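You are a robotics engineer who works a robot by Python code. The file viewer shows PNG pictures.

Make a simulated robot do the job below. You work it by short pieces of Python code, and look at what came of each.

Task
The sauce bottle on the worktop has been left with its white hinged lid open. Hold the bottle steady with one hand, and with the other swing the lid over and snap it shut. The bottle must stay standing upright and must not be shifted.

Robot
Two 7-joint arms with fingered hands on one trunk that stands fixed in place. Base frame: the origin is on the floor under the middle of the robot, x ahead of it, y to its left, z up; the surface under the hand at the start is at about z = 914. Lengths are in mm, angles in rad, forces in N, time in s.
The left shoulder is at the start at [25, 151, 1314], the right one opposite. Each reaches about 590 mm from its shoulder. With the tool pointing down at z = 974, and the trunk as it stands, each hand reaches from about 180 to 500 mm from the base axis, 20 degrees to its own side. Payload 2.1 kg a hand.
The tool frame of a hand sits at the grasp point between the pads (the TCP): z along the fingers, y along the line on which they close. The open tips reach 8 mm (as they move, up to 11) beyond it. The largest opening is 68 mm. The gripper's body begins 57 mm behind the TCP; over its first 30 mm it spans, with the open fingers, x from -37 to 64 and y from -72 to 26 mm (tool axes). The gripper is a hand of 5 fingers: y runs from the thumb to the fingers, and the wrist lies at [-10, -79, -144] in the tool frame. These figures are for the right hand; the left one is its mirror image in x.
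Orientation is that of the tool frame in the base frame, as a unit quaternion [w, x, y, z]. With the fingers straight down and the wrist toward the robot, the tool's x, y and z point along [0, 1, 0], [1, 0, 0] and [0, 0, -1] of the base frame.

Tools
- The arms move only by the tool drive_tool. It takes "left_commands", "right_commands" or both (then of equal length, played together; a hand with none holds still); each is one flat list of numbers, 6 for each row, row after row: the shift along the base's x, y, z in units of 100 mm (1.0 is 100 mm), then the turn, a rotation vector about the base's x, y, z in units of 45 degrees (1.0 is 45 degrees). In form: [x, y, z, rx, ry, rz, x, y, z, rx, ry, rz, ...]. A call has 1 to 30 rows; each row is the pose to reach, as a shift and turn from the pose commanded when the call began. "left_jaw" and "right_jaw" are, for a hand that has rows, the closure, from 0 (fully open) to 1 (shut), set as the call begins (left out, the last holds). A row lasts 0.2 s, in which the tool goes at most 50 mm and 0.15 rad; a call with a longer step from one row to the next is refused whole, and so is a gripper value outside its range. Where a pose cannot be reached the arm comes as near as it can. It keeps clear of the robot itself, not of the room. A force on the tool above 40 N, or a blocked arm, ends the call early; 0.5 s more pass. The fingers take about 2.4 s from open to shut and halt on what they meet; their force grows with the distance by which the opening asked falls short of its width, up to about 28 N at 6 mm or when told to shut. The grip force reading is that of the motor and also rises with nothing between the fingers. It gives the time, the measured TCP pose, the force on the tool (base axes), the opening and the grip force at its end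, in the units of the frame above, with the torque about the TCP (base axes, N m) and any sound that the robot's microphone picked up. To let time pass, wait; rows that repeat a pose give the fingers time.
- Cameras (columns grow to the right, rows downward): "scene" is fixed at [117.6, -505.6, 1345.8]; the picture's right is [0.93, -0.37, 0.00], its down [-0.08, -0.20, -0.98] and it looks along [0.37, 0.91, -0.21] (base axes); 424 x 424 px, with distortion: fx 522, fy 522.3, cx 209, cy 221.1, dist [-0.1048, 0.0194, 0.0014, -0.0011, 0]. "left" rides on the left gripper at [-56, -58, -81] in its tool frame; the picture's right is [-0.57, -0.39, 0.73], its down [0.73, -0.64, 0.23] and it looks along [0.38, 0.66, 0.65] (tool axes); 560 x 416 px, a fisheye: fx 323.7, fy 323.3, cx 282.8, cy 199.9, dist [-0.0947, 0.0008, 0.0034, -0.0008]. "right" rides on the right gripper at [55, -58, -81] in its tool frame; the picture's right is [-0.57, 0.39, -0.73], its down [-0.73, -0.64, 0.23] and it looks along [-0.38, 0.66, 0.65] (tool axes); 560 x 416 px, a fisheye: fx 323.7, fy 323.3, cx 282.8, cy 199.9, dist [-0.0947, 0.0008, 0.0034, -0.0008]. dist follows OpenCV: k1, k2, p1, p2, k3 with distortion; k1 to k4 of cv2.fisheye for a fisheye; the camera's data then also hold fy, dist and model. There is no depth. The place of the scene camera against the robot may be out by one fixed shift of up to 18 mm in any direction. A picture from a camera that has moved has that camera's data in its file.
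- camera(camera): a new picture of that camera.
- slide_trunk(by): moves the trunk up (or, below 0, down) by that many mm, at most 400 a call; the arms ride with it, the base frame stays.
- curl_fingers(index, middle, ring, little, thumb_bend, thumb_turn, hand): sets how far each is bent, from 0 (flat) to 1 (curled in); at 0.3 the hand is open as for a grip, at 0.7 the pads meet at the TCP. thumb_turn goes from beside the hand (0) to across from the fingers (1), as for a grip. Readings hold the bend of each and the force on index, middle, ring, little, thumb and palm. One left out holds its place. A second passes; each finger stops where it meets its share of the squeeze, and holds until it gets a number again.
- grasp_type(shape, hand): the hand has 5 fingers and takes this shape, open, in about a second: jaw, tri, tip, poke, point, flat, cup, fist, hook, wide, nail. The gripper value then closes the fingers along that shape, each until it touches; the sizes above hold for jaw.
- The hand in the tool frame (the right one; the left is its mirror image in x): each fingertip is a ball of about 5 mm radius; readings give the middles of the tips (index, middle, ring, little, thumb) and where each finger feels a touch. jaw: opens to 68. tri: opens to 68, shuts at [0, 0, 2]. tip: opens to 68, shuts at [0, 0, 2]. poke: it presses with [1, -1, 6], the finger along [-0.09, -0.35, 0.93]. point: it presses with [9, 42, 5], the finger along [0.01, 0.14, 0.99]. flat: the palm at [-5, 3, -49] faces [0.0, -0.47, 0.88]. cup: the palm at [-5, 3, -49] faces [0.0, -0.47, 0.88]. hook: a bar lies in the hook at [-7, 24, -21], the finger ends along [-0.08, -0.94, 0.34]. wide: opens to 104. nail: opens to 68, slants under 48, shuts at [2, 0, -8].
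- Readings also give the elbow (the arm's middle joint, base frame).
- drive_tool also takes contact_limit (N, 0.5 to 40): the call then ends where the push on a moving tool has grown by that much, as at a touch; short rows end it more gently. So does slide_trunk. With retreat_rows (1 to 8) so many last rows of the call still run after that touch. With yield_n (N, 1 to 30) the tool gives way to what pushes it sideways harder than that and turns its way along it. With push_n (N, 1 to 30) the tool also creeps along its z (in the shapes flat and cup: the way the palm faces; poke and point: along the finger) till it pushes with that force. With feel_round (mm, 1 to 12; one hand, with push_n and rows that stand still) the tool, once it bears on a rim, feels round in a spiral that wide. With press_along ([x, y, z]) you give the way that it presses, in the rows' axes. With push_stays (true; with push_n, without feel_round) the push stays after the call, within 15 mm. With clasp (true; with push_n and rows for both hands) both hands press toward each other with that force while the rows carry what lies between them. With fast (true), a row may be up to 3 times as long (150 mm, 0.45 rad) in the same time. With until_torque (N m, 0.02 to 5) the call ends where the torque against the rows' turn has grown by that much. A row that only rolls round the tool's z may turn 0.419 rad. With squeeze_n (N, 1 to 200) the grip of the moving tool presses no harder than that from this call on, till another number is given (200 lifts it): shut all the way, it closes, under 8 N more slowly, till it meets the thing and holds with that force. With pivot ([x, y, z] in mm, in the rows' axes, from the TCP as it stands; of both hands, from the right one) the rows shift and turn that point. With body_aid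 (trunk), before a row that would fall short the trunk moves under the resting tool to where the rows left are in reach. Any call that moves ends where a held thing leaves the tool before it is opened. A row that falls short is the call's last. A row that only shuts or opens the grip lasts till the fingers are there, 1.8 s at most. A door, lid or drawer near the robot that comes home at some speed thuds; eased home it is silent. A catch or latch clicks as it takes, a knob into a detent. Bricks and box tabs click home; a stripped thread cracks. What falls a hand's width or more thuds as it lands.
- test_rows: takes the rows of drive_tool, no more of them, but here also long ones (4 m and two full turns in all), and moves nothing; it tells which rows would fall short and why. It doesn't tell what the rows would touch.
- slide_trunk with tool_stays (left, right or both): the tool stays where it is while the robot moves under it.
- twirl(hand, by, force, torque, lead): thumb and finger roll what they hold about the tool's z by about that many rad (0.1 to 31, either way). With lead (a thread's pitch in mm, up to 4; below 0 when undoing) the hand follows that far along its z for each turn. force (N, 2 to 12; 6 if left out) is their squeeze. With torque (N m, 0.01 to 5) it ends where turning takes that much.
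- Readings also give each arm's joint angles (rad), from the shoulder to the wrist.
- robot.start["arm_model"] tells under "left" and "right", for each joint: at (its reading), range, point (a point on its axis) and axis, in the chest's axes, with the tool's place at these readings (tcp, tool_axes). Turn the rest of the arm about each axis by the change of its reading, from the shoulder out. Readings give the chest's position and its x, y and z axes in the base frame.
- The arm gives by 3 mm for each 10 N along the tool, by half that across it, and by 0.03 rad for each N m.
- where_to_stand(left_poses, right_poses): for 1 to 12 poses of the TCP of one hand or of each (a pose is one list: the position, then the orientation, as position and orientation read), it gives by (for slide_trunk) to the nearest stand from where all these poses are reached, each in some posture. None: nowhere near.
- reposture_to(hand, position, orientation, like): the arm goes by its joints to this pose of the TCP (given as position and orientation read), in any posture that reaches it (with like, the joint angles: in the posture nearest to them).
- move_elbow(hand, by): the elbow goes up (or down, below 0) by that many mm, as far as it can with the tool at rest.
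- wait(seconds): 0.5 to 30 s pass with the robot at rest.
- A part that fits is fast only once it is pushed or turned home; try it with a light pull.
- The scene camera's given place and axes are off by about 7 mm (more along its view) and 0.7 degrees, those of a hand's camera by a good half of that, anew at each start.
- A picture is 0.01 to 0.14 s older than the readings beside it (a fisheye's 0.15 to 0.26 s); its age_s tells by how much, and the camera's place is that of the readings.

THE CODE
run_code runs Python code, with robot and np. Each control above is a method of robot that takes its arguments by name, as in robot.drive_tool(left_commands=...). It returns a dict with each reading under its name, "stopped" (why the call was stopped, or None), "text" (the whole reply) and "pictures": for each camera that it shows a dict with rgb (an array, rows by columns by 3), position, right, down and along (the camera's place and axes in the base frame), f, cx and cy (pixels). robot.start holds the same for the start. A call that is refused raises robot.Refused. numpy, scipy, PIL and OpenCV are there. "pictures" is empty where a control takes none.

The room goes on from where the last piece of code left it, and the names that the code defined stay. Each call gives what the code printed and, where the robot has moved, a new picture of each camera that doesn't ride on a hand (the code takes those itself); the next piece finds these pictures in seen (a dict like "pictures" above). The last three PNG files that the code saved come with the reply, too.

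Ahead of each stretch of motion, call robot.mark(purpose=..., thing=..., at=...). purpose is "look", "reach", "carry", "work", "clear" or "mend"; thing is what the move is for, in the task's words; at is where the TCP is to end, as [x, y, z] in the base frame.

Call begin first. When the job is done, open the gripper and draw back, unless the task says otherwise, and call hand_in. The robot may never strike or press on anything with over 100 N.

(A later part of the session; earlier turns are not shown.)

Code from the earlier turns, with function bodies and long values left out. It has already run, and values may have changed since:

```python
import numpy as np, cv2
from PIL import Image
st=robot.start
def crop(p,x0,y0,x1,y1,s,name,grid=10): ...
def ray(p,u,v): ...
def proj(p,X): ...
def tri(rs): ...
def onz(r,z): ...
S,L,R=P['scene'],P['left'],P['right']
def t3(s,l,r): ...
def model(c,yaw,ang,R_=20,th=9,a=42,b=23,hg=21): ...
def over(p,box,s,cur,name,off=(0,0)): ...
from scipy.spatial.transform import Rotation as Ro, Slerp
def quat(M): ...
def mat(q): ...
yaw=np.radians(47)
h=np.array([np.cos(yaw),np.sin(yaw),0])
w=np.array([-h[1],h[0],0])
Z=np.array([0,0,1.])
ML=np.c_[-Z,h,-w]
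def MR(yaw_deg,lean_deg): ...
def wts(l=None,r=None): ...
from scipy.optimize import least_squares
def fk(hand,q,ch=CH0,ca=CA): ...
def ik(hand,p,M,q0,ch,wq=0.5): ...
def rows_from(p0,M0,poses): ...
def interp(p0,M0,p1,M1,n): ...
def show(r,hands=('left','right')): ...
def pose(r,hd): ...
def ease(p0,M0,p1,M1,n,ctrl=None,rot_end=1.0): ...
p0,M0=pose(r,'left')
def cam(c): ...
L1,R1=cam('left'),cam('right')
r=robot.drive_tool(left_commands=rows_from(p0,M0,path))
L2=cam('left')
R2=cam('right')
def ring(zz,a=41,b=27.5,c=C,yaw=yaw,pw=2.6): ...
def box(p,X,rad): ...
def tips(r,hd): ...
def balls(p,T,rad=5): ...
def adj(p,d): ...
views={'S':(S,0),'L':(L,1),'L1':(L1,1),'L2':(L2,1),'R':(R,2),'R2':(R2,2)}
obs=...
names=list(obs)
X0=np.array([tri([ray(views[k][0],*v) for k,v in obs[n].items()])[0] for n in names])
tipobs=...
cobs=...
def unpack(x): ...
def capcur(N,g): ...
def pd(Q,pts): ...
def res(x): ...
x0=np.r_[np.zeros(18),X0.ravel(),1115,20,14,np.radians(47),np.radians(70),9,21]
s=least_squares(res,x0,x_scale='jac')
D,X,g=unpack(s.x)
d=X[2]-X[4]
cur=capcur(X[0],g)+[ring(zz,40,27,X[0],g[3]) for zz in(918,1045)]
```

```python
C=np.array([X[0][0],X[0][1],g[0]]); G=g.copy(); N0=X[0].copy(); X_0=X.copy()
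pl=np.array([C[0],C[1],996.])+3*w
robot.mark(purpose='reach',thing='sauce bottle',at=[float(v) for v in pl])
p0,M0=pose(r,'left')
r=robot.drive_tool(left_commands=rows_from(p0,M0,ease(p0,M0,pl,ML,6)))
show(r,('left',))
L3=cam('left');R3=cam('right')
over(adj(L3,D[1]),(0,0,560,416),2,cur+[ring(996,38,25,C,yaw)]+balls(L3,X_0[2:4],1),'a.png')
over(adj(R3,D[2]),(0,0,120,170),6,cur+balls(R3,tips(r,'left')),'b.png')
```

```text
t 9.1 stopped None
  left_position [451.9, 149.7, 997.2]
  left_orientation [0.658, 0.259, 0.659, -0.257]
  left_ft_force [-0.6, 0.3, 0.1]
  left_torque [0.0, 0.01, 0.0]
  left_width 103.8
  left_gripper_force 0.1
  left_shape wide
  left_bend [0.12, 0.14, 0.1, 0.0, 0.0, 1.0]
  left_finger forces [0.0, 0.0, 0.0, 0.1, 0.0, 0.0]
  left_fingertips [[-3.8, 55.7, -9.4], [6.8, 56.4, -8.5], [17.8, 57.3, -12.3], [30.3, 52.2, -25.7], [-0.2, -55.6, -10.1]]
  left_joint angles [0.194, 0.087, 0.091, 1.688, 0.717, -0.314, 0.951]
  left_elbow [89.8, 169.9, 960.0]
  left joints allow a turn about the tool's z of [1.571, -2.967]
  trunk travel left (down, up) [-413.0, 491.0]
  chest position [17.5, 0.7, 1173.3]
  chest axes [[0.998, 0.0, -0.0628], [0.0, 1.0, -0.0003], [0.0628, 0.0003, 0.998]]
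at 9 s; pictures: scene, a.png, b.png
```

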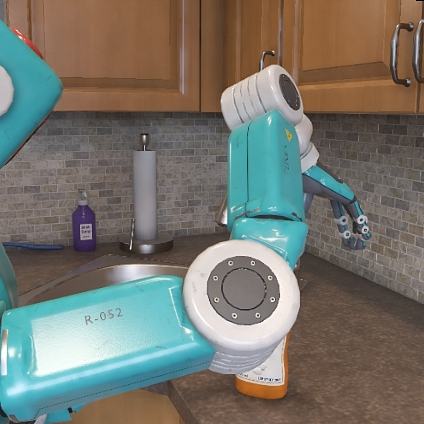

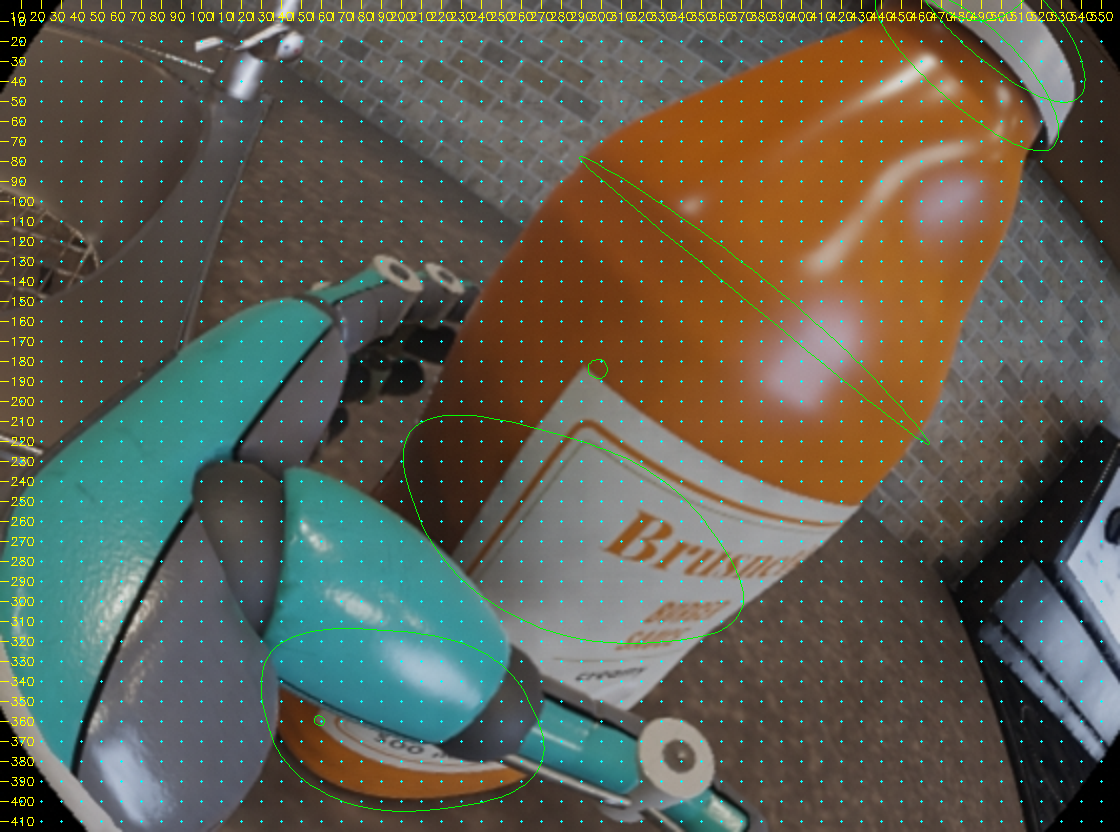

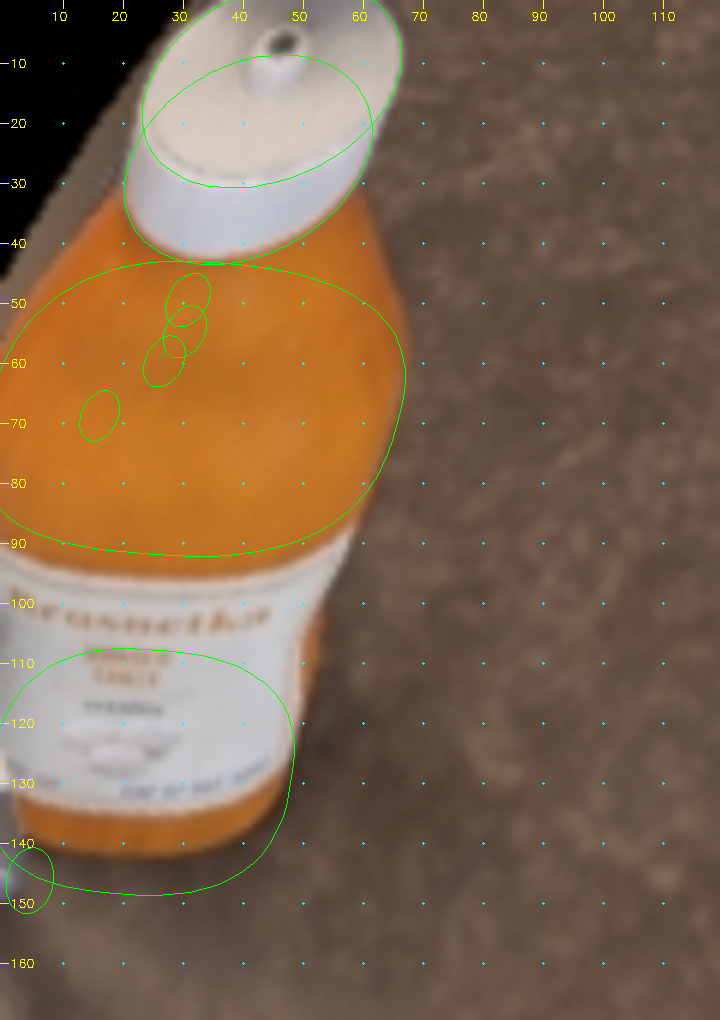

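```python
p0,M0=pose(r,'left')
robot.mark(purpose='reach',thing='sauce bottle',at=[float(v) for v in p0+2*h])
r=robot.drive_tool(left_commands=rows_from(p0,M0,[(p0+2*h*min(1,k/3),M0) for k in range(1,10)]),left_jaw=1.0,squeeze_n=8)
print(r['text'])
L4=cam('left');R4=cam('right')
over(adj(L4,D[1]),(0,0,560,416),2,cur+[ring(996,38,25,C,yaw)]+balls(L4,X_0[2:4],1),'a.png')
over(adj(R4,D[2]),(0,0,120,170),6,cur+balls(R4,tips(r,'left')),'b.png')
```

```text
time_s: 13.9
left_position: [453.1, 152.7, 995.9]
left_orientation: [0.658, 0.26, 0.658, -0.257]
left_ft_force: [0.7, 1.6, 0.1]
left_mean force: [0.62, 1.13, 0.05]
left_torque: [0.0, -0.06, 0.01]
left_width: 44.6
left_gripper_force: 7.9
left_shape: wide
left_bend: [0.55, 0.54, 0.52, 0.53, 0.34, 0.98]
left_finger forces: [5.6, 4.6, 0.9, 0.2, 10.6, 0.1]
left_fingertips: [[-4.8, 17.3, 2.7], [7.8, 18.3, 4.3], [18.1, 20.2, 0.0], [28.4, 20.5, -8.1], [-0.3, -37.6, 1.1]]
left_touch: [[-3.6, 14.3, 3.7], [7.6, 15.3, 3.6], [17.8, 16.4, 0.5], -, [-0.9, -29.7, -15.2]]
left_joint angles: [0.201, 0.098, 0.086, 1.674, 0.728, -0.304, 0.949]
left_elbow: [89.4, 174.7, 958.5]
right_position: [410.8, -56.9, 1206.5]
right_orientation: [0.001, 0.708, 0.707, -0.001]
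right_ft_force: [0.6, 0.1, -0.2]
right_mean force: [0.11, 0.16, -0.08]
right_torque: [-0.05, -0.01, 0.03]
right_width: 67.6
right_gripper_force: 0.0
right_shape: jaw
right_bend: [0.3, 0.3, 0.3, 0.3, 0.3, 0.97]
right_finger forces: [0.0, 0.1, 0.1, 0.1, 0.0, 0.0]
right_fingertips: [[4.1, 37.9, 2.4], [-7.0, 38.8, 3.1], [-18.3, 39.6, 0.4], [-28.4, 37.1, -12.1], [-0.3, -38.8, 0.4]]
right_joint angles: [1.679, 0.218, -0.728, 1.407, 0.792, -2.026, 0.738]
right_elbow: [248.6, -180.6, 1202.0]
left joints allow a turn about the tool's z of: [1.571, -2.793]
trunk travel left (down, up): [-413.0, 491.0]
chest position: [18.0, 1.2, 1173.4]
chest axes: [[0.998, 0.0, -0.0631], [0.0, 1.0, -0.0008], [0.0631, 0.0008, 0.998]]
at 14 s; pictures: scene, a.png, b.png
```

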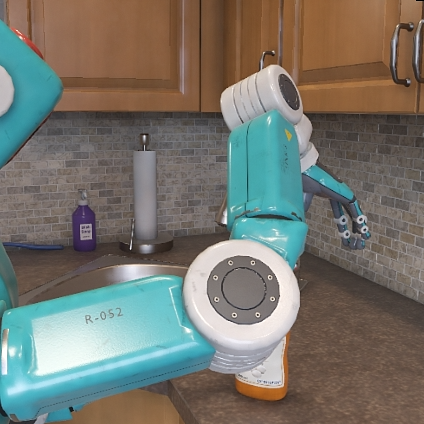

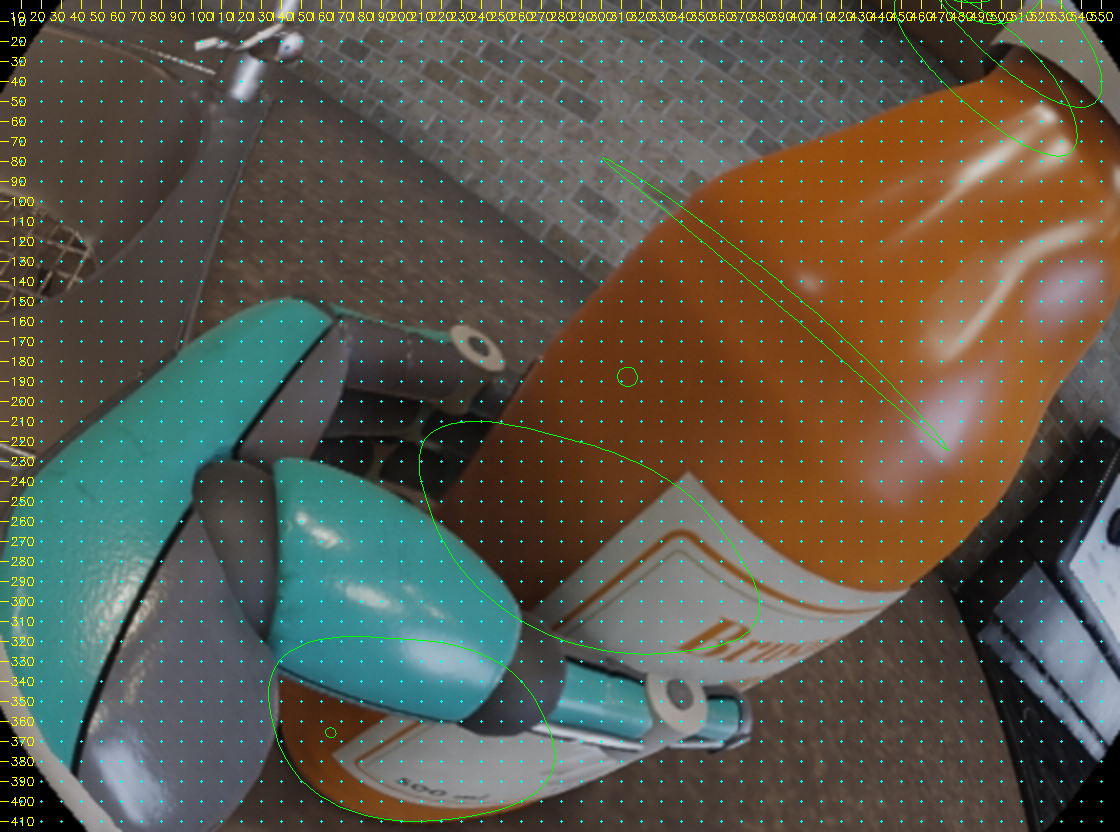

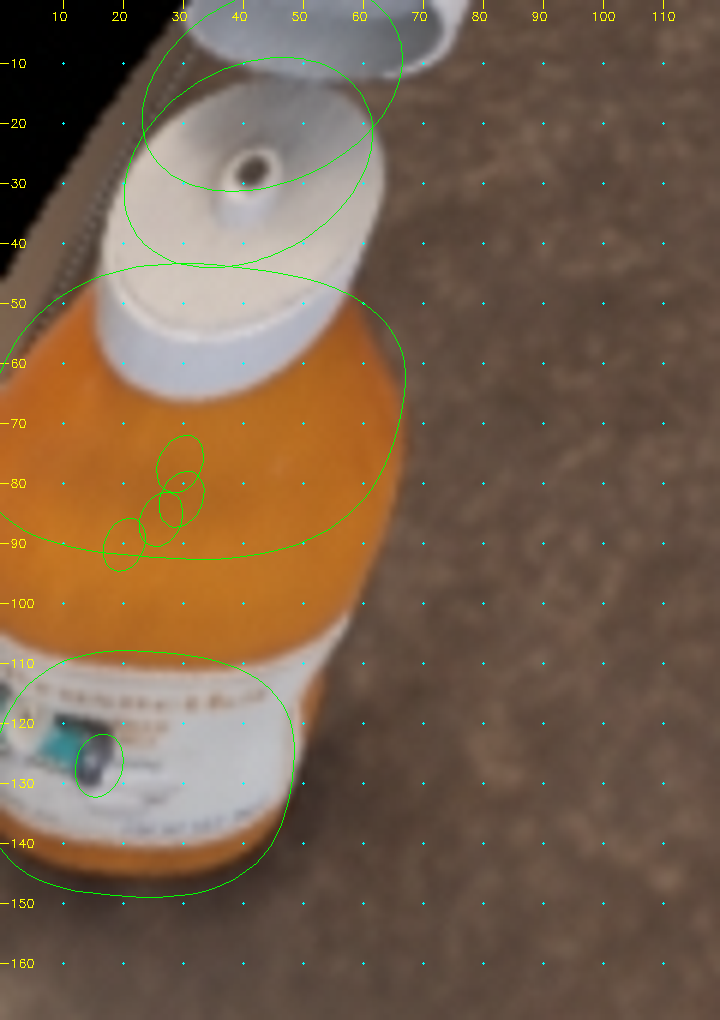

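```python
S4=cam('scene')
views['L3']=(L3,1); obs['TL']['L3']=(293.5,182.5)
s=least_squares(res,s.x,x_scale='jac'); D,X,g=unpack(s.x)
print(D.round(2));print(dict(zip(names,X.round(1).tolist())));print(g.round(2),np.degrees(g[3:5]),np.sqrt(np.mean(s.fun**2)),np.abs(s.fun).max())
C=np.array([X[0][0],X[0][1],g[0]]); G=g.copy(); X_0=X.copy(); PT=dict(zip(names,X_0))
B0=np.array([C[0],C[1],918.])
def tf(x,Q): return (np.atleast_2d(Q)-B0)@Ro.from_rotvec(np.radians(x[3]*h+x[4]*w+x[5]*Z)).as_matrix().T+B0+x[0]*h+x[1]*w+x[2]*Z
def fitpose(po,co):
    cc=capcur(X_0[0],G)
    def f(x):
        o=[]
        for p,n,u in po: o+=list(proj(p,tf(x,PT[n]))[0]-u)
        for p,i,pts in co: o+=pd(proj(p,tf(x,cc[i])),np.array(pts,float))
        return np.r_[o,x/30]
    s=least_squares(f,np.zeros(6)); print('shift h,w,z / turn about h,w,z',s.x.round(1),'res',s.fun.round(1)); return s.x
l4,r4=adj(L4,D[1]),adj(R4,D[2])
xb=fitpose([(l4,'TL',(344,235)),(l4,'BL',(166,377)),(r4,'noz',(41.7,28)),(r4,'TR',(58,101.5))],[(l4,1,[(492,35),(497,25),(510,21.5),(525,27),(540,38)])])
cur0=capcur(X_0[0],G)+[ring(923,39,25,C,yaw),ring(1045,40,27,C,yaw)]
cu=[tf(xb,c) for c in cur0]
over(l4,(0,0,560,416),2,cu,'a.png')
a=crop(S,220,350,310,410,7,'b.png');b=crop(S4,220,350,310,410,7,'b.png');Image.fromarray(np.vstack([a,b])).save('b.png')
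```

```text
[[-8.92 -4.58 -0.5  -0.09 -0.36 -0.33]
 [-0.58  0.34  5.29 -0.04  0.42 -0.14]
 [-4.35 -5.3   0.81  0.28 -0.28 -0.31]]
{'noz': [455.2, 149.1, 1120.1], 'tab': [460.4, 154.4, 1156.2], 'TL': [419.8, 165.8, 1029.4], 'BL': [419.2, 165.7, 944.3], 'TR': [476.6, 115.6, 1030.2], 'cc': [334.8, 249.0, 915.1], 'ball': [721.7, 511.4, 987.6]}
[1.11397e+03 1.91900e+01 1.42600e+01 8.10000e-01 1.14000e+00 9.08000e+00
 2.15800e+01] [46.61599553 65.37608512] 0.6251484467012351 1.767257974015317
shift h,w,z / turn about h,w,z [-2.6  0.2 -0.2  1.4 -5.2 -0.6] res [ 0.  -0.2 -0.1  0.4 -0.   0.6  0.2 -0.1 -2.   1.7 -0.1 -0.8 -0.6 -0.1
  0.  -0.   0.  -0.2 -0. ]
at 14 s; pictures: a.png, b.png
```

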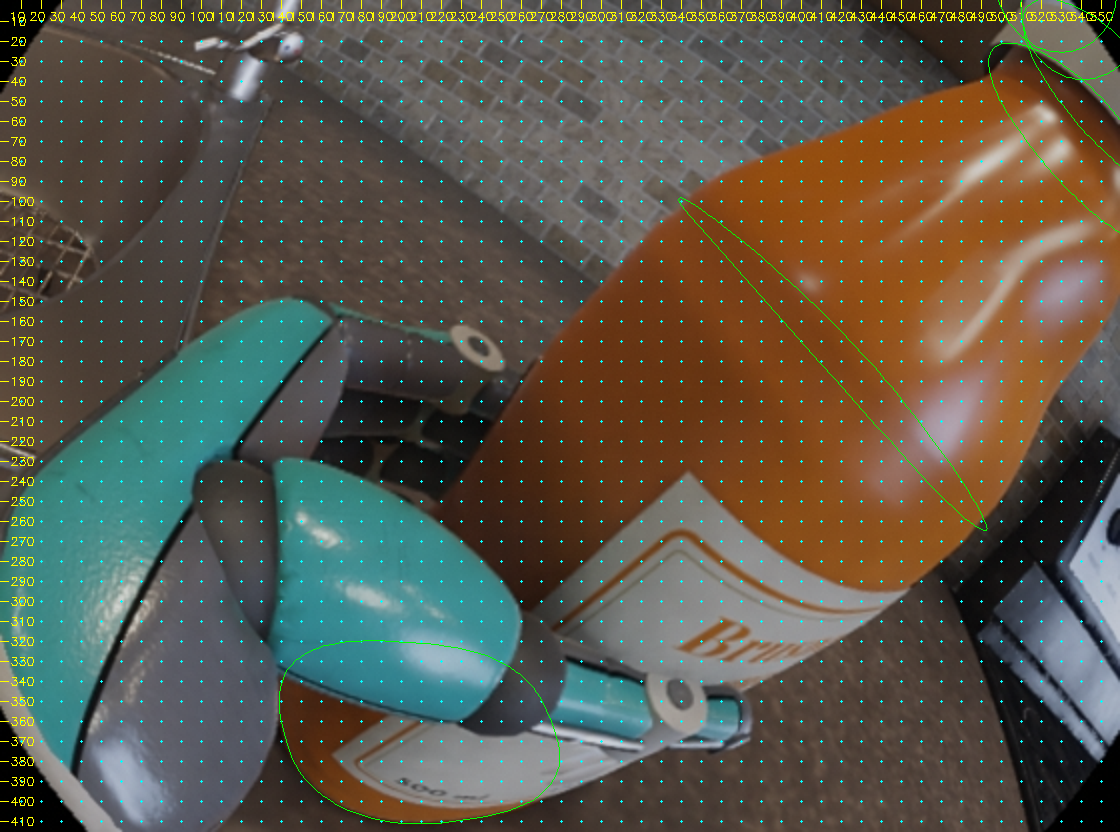

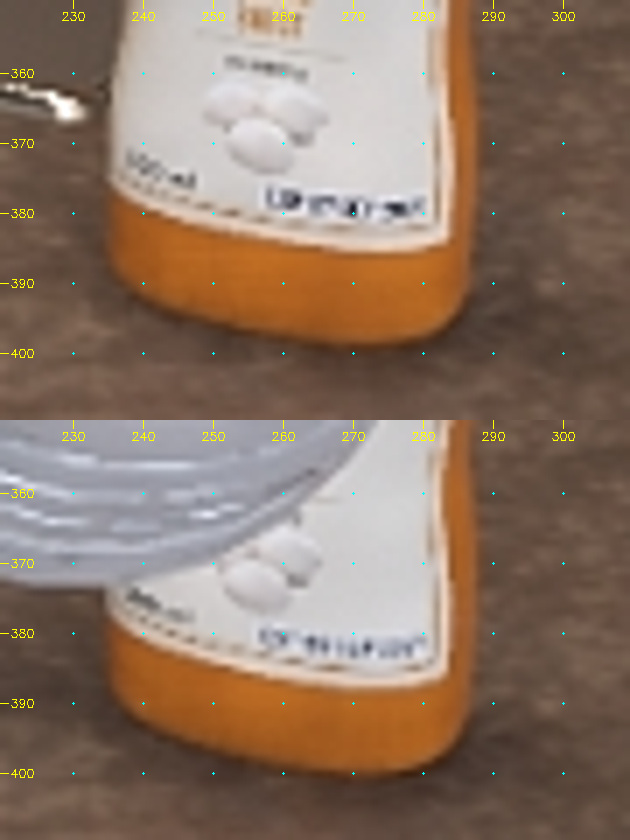

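```python
p0,M0=pose(r,'left')
xx=np.array([-2.0,0.2,1.2,1.2,-5.2,-0.5])
Rb=Ro.from_rotvec(np.radians(xx[3]*h+xx[4]*w+xx[5]*Z)).as_matrix()
p1=Rb.T@(p0-B0-xx[0]*h-xx[1]*w-xx[2]*Z)+B0; M1=Rb.T@M0
print(p1-p0)
rows=rows_from(p0,M0,ease(p0,M0,p1,M1,5))
print(robot.test_rows(left_commands=rows)['text'])
robot.mark(purpose='mend',thing='sauce bottle',at=[float(v) for v in p1])
r=robot.drive_tool(left_commands=rows,contact_limit=12)
show(r,('left',))
L5=cam('left');R5=cam('right');S5=cam('scene')
over(adj(L5,D[1]),(0,0,560,416),2,cur0+balls(L5,X_0[2:4],1),'a.png')
over(adj(R5,D[2]),(0,0,120,170),6,cur0+balls(R5,X_0[:1],1.5),'b.png')
a=crop(S,220,350,310,410,7,'c.png');b=crop(S5,220,350,310,410,7,'c.png');Image.fromarray(np.vstack([a,b])).save('c.png')
```

```text
[ 4.99860429  7.49928712 -1.90622806]
every row is in reach
left fingertips at the last pose, as now bent (base frame): [[472.0, 171.0, 998.0], [473.0, 170.0, 984.0], [471.0, 173.0, 974.0], [465.0, 179.0, 964.0], [434.0, 132.0, 998.0]]
t 15.3 stopped None
  left_position [458.8, 160.3, 993.5]
  left_orientation [0.652, 0.224, 0.664, -0.289]
  left_ft_force [-0.6, -0.4, -0.1]
  left_torque [0.0, -0.03, -0.04]
  left_width 44.0
  left_gripper_force 7.8
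  left_shape wide
  left_bend [0.55, 0.54, 0.53, 0.54, 0.34, 0.98]
  left_finger forces [5.2, 4.2, 0.4, 0.0, 11.3, 0.1]
  left_fingertips [[-3.9, 16.3, 3.1], [8.7, 16.9, 4.4], [18.1, 20.2, 0.0], [28.4, 19.8, -7.7], [-0.3, -37.6, 1.1]]
  left_touch [[-4.3, 14.5, 2.5], [8.2, 14.8, 4.1], [17.6, 15.8, -0.1], None, [-1.5, -30.9, -15.1]]
  left_joint angles [0.227, 0.073, 0.134, 1.653, 0.728, -0.374, 1.0]
  left_elbow [96.5, 171.6, 965.1]
  left joints allow a turn about the tool's z of [1.396, -2.618]
  trunk travel left (down, up) [-413.0, 491.0]
  chest position [18.0, -0.2, 1173.3]
  chest axes [[0.998, -0.0001, -0.063], [0.0001, 1.0, -0.0002], [0.063, 0.0002, 0.998]]
at 15 s; pictures: scene, a.png, b.png, c.png
```

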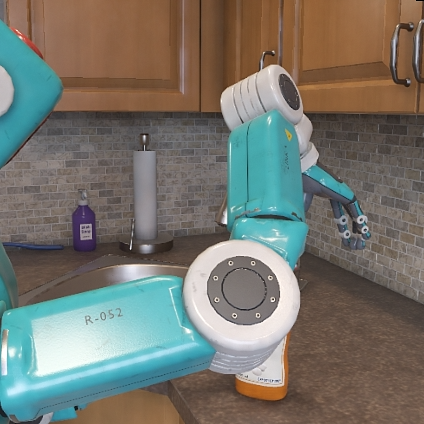

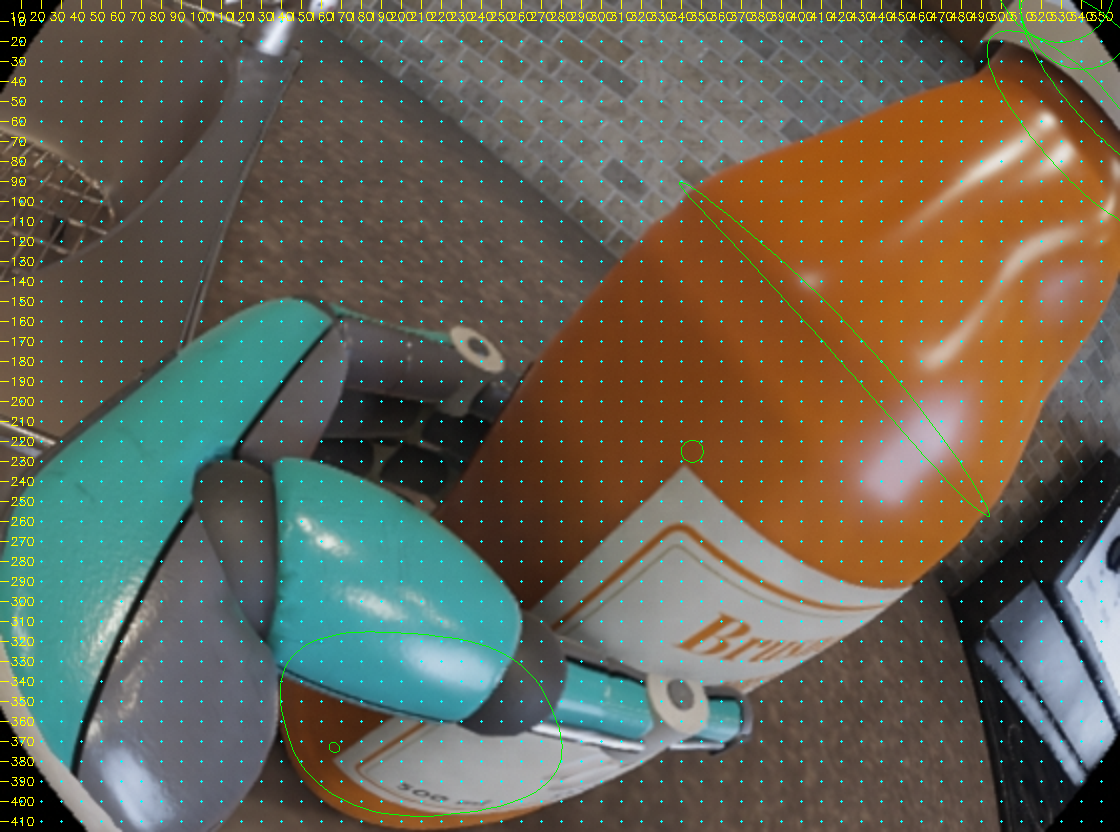

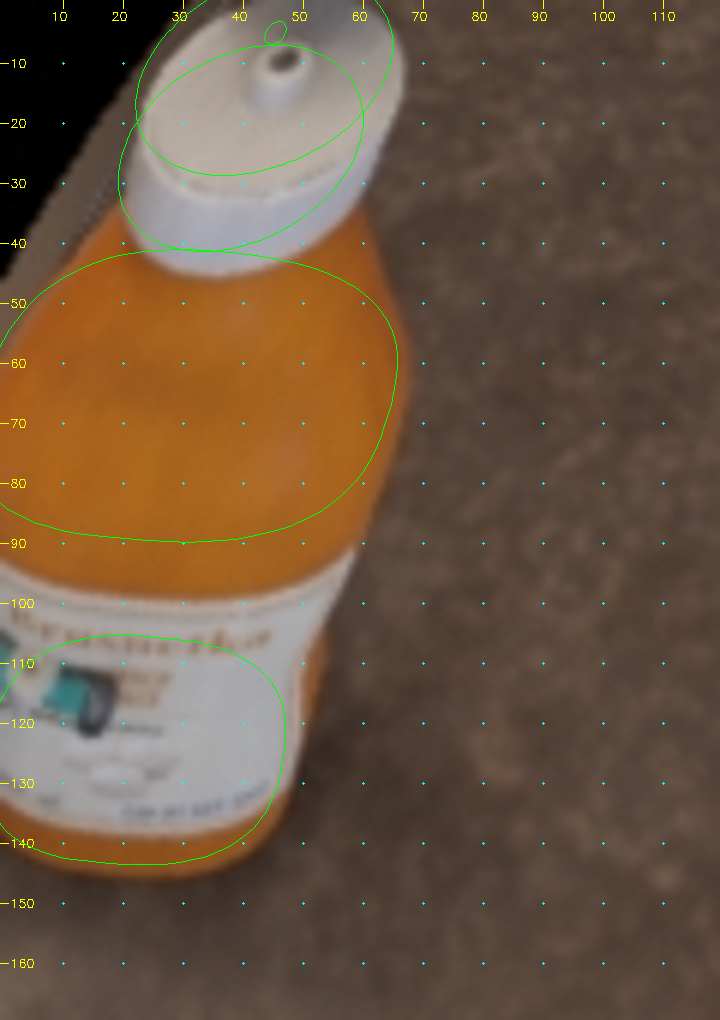

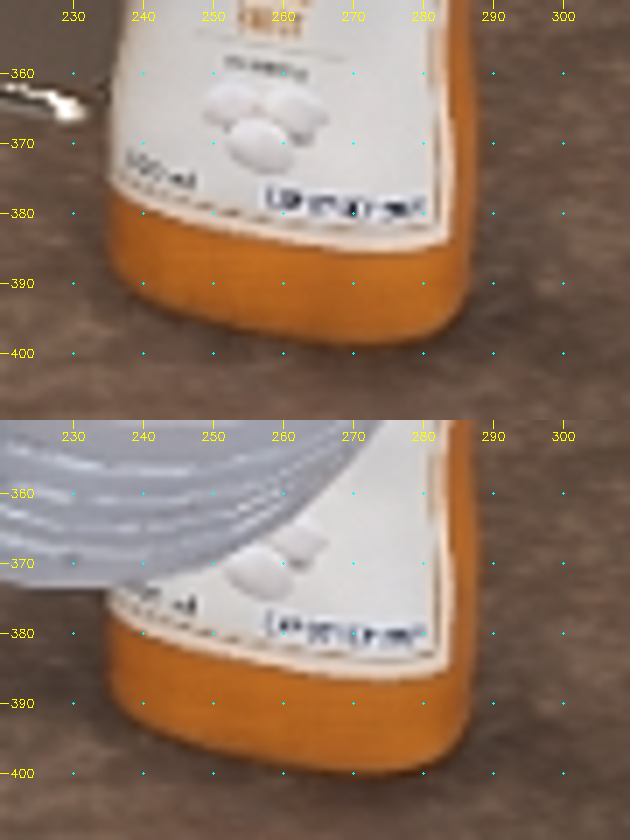

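```python
l5,r5=adj(L5,D[1]),adj(R5,D[2])
xb=fitpose([(l5,'TL',(342.5,232)),(l5,'BL',(166.5,379)),(r5,'noz',(46.7,9.7)),(r5,'TR',(58.7,90.5))],[(l5,1,[(490,31),(496,21),(506,20),(525,27),(540,38)])])
C1=tf(xb,C)[0];print(C1)
robot.mark(purpose='reach',thing='white hinged lid',at=[float(v) for v in C1+28*h+36*Z])
r=robot.grasp_type(shape='poke',hand='right')
show(r,('right',))
R6=cam('right');S6=cam('scene')
over(adj(R6,D[2]),(0,0,560,416),2,balls(R6,tips(r,'right')),'a.png')
over(adj(S6,D[0]),(280,140,390,270),7,balls(S6,tips(r,'right')),'b.png')
```

```text
shift h,w,z / turn about h,w,z [-4.1 -0.3 -1.6  0.1  1.2 -2. ] res [-0.4 -0.1  0.1  0.4 -1.1 -3.3 -1.8 -1.5 -1.5 -0.2 -0.2 -0.8 -0.7 -0.1
 -0.  -0.1  0.   0.  -0.1]
[ 455.69735066  148.51640571 1112.2897294 ]
t 16.9 stopped None
  right_position [410.5, -58.1, 1205.5]
  right_orientation [0.001, 0.708, 0.707, -0.001]
  right_ft_force [0.2, 0.3, 0.0]
  right_torque [0.01, 0.0, 0.0]
  right_width 0.0
  right_gripper_force 0.0
  right_shape poke
  right_bend [0.66, 0.89, 0.91, 0.91, 1.0, 0.94]
  right_finger forces [0.1, 0.1, 0.0, 0.0, 0.0, 0.1]
  right_fingertips [[1.2, 4.7, 3.0], [-6.0, -2.1, -27.1], [-15.6, -5.2, -32.1], [-25.0, -4.1, -35.3], [6.2, 2.0, -25.5]]
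  right_joint angles [1.679, 0.218, -0.728, 1.407, 0.792, -2.026, 0.738]
  right_elbow [248.6, -180.6, 1202.0]
  trunk travel left (down, up) [-413.0, 491.0]
  chest position [18.0, -0.2, 1173.3]
  chest axes [[0.998, 0.0, -0.063], [0.0, 1.0, -0.0002], [0.063, 0.0002, 0.998]]
at 17 s; pictures: scene, a.png, b.png
```

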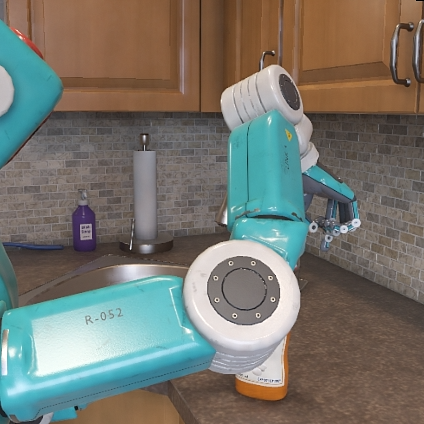

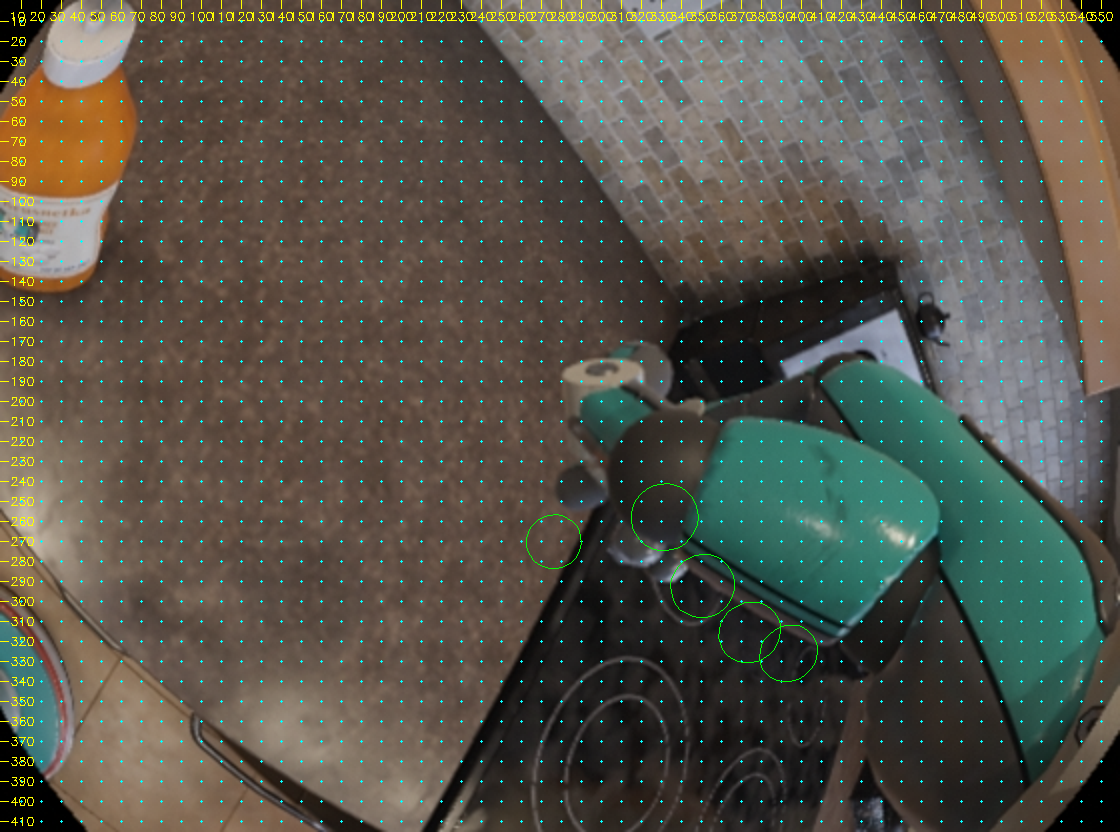

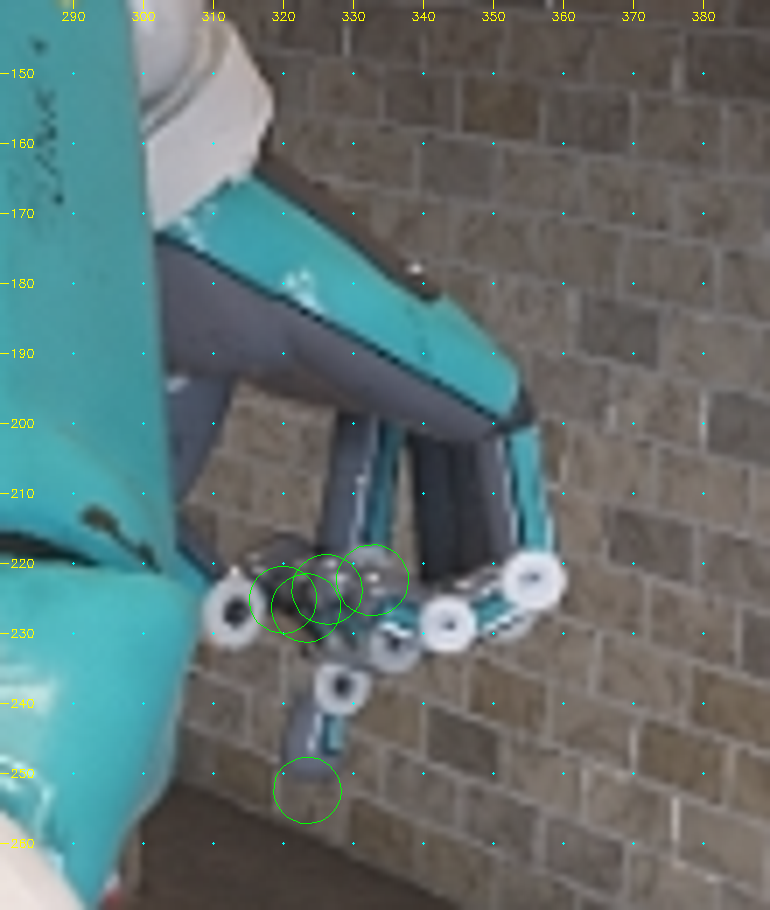

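```python
C1=C-2*h-0.5*Z; H=C1+21.5*h; bt=np.array([1.3,3.5,2.6])
def ballpos(th,rr=32,off=14.1):
    t=np.radians(th); return H+rr*(-h*np.cos(t)+Z*np.sin(t))+off*(h*np.sin(t)+Z*np.cos(t))
def tp(b,M): return (b-M@bt,M)
p0,M0=pose(r,'right')
for yw in (35,42):
  for lean in (24,28,32,36):
    pe,Me=tp(ballpos(80),MR(yw,lean))
    path=ease(p0,M0,pe,Me,14,ctrl=pe+55*Z,rot_end=0.85)
    arc=[tp(ballpos(th),MR(yw,21+(lean-21)*max(th,0)/80)) for th in range(70,-11,-10)]
    print(yw,lean,robot.test_rows(right_commands=rows_from(p0,M0,path+arc))['text'].split('\n')[0])
    ch=np.array(r['chest position']); q,e=ik('right',pe-[4.5,2,-3.4],Me,np.array(r['right_joint angles']),ch); print(q.round(2),e.round(1))
```

```text
35 24 every row is in reach
[ 1.58 -0.36 -0.89  0.67  0.67 -0.94  0.34] 0.0
35 28 every row is in reach
[ 1.52 -0.3  -0.93  0.82  0.61 -0.92  0.43] 0.0
35 32 every row is in reach
[ 1.47 -0.25 -0.97  0.94  0.54 -0.89  0.51] 0.0
35 36 every row is in reach
[ 1.42 -0.21 -0.99  1.02  0.45 -0.84  0.59] 0.0
42 24 every row is in reach
[ 1.58 -0.36 -0.81  0.61  0.8  -0.91  0.1 ] 0.0
42 28 every row is in reach
[ 1.51 -0.29 -0.86  0.78  0.75 -0.88  0.2 ] 0.0
42 32 every row is in reach
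[ 1.45 -0.24 -0.9   0.9   0.69 -0.83  0.27] 0.0
42 36 every row is in reach
[ 1.41 -0.2  -0.93  0.99  0.63 -0.77  0.34] 0.0
at 17 s; pictures: scene
```

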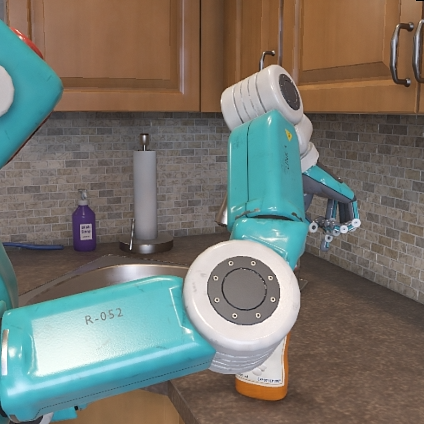

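```python
YW,LE=38,28
pe,Me=tp(ballpos(81,33),MR(YW,LE))
path=ease(p0,M0,pe,Me,14,ctrl=pe+55*Z,rot_end=0.85)
robot.mark(purpose='reach',thing='white hinged lid',at=[float(v) for v in pe])
r=robot.drive_tool(right_commands=rows_from(p0,M0,path))
show(r); print(pe, 'ball rel', [(tips(r,'right')[0]-C1)@v for v in (h,w,Z)])
R7=cam('right');S7=cam('scene');L7=cam('left')
cur1=[c+C1-C for c in cur0]
over(adj(R7,D[2]),(0,0,560,416),2,balls(R7,tips(r,'right')[:1])+cur1[:4],'a.png')
over(adj(S7,D[0]),(200,180,320,410),4,balls(S7,tips(r,'right')[:1])+cur1[:4],'b.png')
```

```text
t 20.4 stopped None
  left_position [457.7, 161.0, 993.1]
  left_orientation [0.653, 0.224, 0.664, -0.288]
  left_ft_force [-0.1, -0.5, 0.1]
  left_torque [0.0, -0.03, -0.02]
  left_width 43.5
  left_gripper_force 7.8
  left_shape wide
  left_bend [0.56, 0.56, 0.54, 0.56, 0.34, 0.98]
  left_finger forces [5.4, 4.0, 0.6, 0.5, 11.5, 0.0]
  left_fingertips [[-3.3, 16.1, 4.2], [6.5, 17.1, 2.6], [18.1, 20.2, 0.3], [28.2, 19.9, -7.8], [-0.7, -39.3, 0.0]]
  left_touch [[-2.7, 12.8, 4.4], [6.3, 13.6, 3.6], [17.9, 15.3, 0.5], [28.2, 14.7, -7.8], [-0.9, -31.0, -15.9]]
  left_joint angles [0.227, 0.072, 0.134, 1.653, 0.728, -0.372, 0.998]
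  left_elbow [96.0, 170.5, 961.6]
  right_position [474.6, 167.7, 1150.2]
  right_orientation [0.106, 0.425, 0.872, 0.217]
  right_ft_force [-0.1, 0.5, -0.4]
  right_torque [0.03, 0.02, 0.03]
  right_width 0.0
  right_gripper_force 0.2
  right_shape poke
  right_bend [0.71, 0.93, 0.95, 0.96, 1.0, 1.0]
  right_finger forces [0.0, 0.0, 0.1, 0.0, 0.1, 0.0]
  right_fingertips [[1.8, -0.9, 1.6], [-6.5, -2.2, -30.9], [-16.7, -5.5, -36.2], [-24.7, -5.0, -40.5], [3.7, -2.1, -27.7]]
  right_joint angles [1.796, -0.213, -1.485, 0.778, 1.141, -0.67, 0.557]
  right_elbow [235.3, -78.8, 1206.6]
  right joints allow a turn about the tool's z of [0.524, 0.0]
  trunk travel left (down, up) [-413.0, 491.0]
  chest position [18.4, 1.8, 1174.3]
  chest axes [[0.998, -0.0001, -0.0631], [0.0, 1.0, -0.0011], [0.0631, 0.0011, 0.998]]
[ 471.84309704  166.04361363 1148.92413919] ball rel [np.float64(29.13087175817836), np.float64(0.2879665314123807), np.float64(34.89185973398662)]
at 20 s; pictures: scene, a.png, b.png
```

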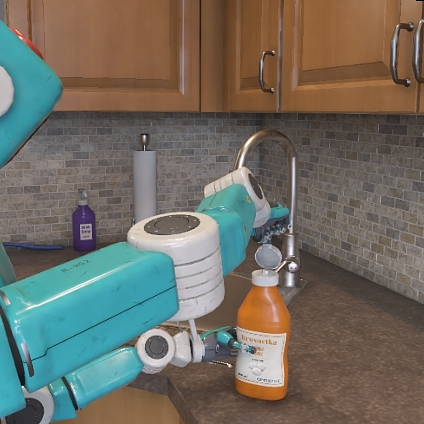

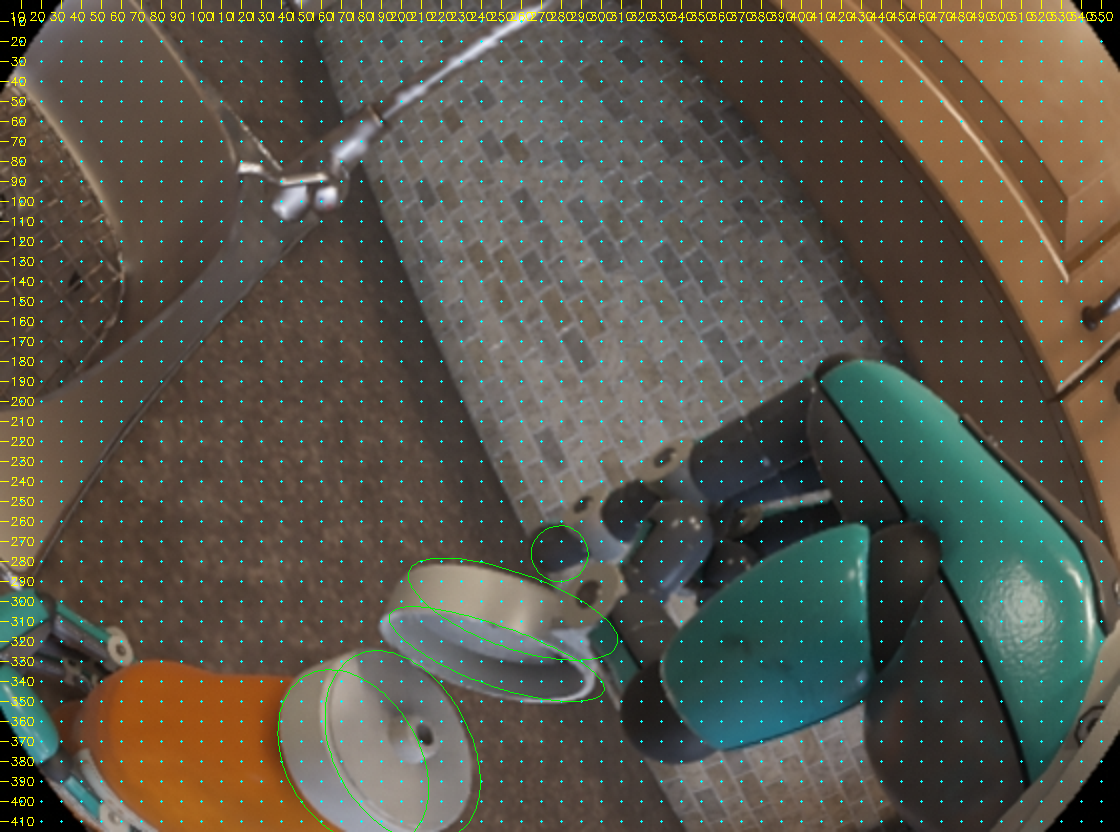

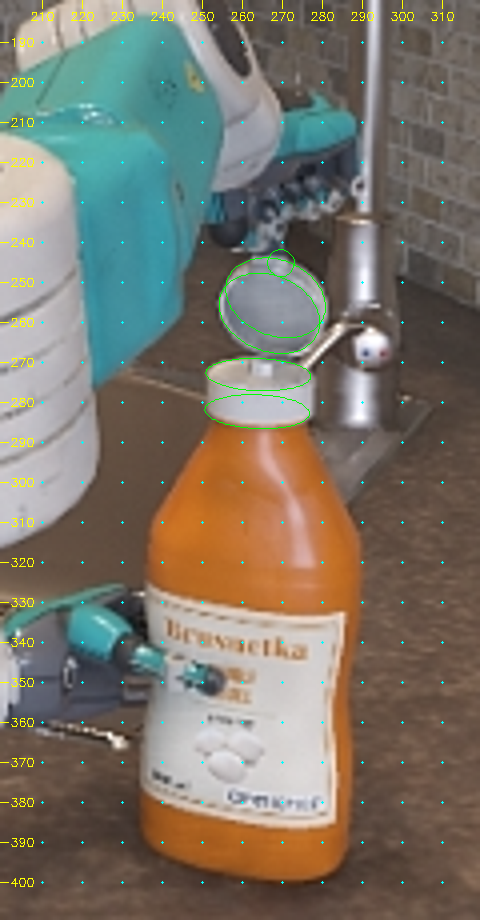

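```python
bt=np.array([1.6,0,1.5])
p0,M0=pose(r,'right')
arc=[tp(ballpos(th,31+2*th/80),MR(YW,20+(LE-20)*(th/80)**1.5)) for th in (72,64,56,48,40,32,24,17,11,7)]
robot.mark(purpose='work',thing='white hinged lid',at=[float(v) for v in tp(ballpos(0,31),MR(YW,20))[0]])
r=robot.drive_tool(right_commands=rows_from(p0,M0,arc),contact_limit=7)
print(r['text']); print('ball rel', [round(float((tips(r,'right')[0]-C1)@v),1) for v in (h,w,Z)])
R8=cam('right');S8=cam('scene')
def lid(an):
    g=G.copy(); g[4]=np.radians(an); return [c+C1-C for c in capcur(X_0[0],g)]
over(adj(R8,D[2]),(130,170,400,416),4,balls(R8,tips(r,'right')[:1])+lid(0),'a.png')
crop(S8,200,200,320,410,5,'b.png')
```

```text
time_s: 23.5
left_position: [457.7, 160.9, 993.1]
left_orientation: [0.652, 0.225, 0.664, -0.288]
left_ft_force: [-0.3, -0.4, 0.2]
left_torque: [0.04, -0.06, -0.01]
left_width: 44.6
left_gripper_force: 8.3
left_shape: wide
left_bend: [0.57, 0.56, 0.54, 0.56, 0.34, 0.98]
left_finger forces: [5.6, 3.7, 0.9, 0.4, 12.0, 0.0]
left_fingertips: [[-3.7, 14.5, 3.8], [7.4, 14.7, 2.6], [18.2, 18.5, 1.1], [28.2, 19.9, -7.8], [-0.7, -39.3, 0.0]]
left_touch: [[-3.2, 12.3, 3.2], [7.8, 14.1, 3.2], [18.9, 15.3, 0.5], [28.1, 14.8, -8.4], [-0.6, -31.4, -16.2]]
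left_joint angles: [0.227, 0.072, 0.134, 1.653, 0.728, -0.372, 0.998]
left_elbow: [96.0, 170.5, 961.6]
right_position: [446.3, 140.0, 1132.7]
right_orientation: [0.077, 0.432, 0.885, 0.157]
right_ft_force: [0.4, 0.1, -0.3]
right_torque: [-0.04, 0.01, 0.0]
right_width: 0.0
right_gripper_force: 0.1
right_shape: poke
right_bend: [0.71, 0.93, 0.95, 0.96, 1.0, 1.0]
right_finger forces: [0.0, 0.0, 0.0, 0.1, 0.0, 0.1]
right_fingertips: [[1.8, -0.9, 1.6], [-6.5, -2.2, -30.9], [-16.7, -5.5, -36.2], [-24.7, -5.0, -40.5], [3.7, -2.1, -27.7]]
right_joint angles: [1.805, -0.028, -1.501, 1.122, 1.127, -0.852, 0.688]
right_elbow: [246.7, -118.2, 1212.4]
right joints allow a turn about the tool's z of: [0.873, -0.698]
trunk travel left (down, up): [-413.0, 491.0]
chest position: [18.4, 1.5, 1174.3]
chest axes: [[0.998, -0.0001, -0.0631], [0.0, 1.0, -0.0009], [0.0631, 0.0009, 0.998]]
ball rel [-10.7, 2.1, 17.4]
at 23 s; pictures: scene, a.png, b.png
```

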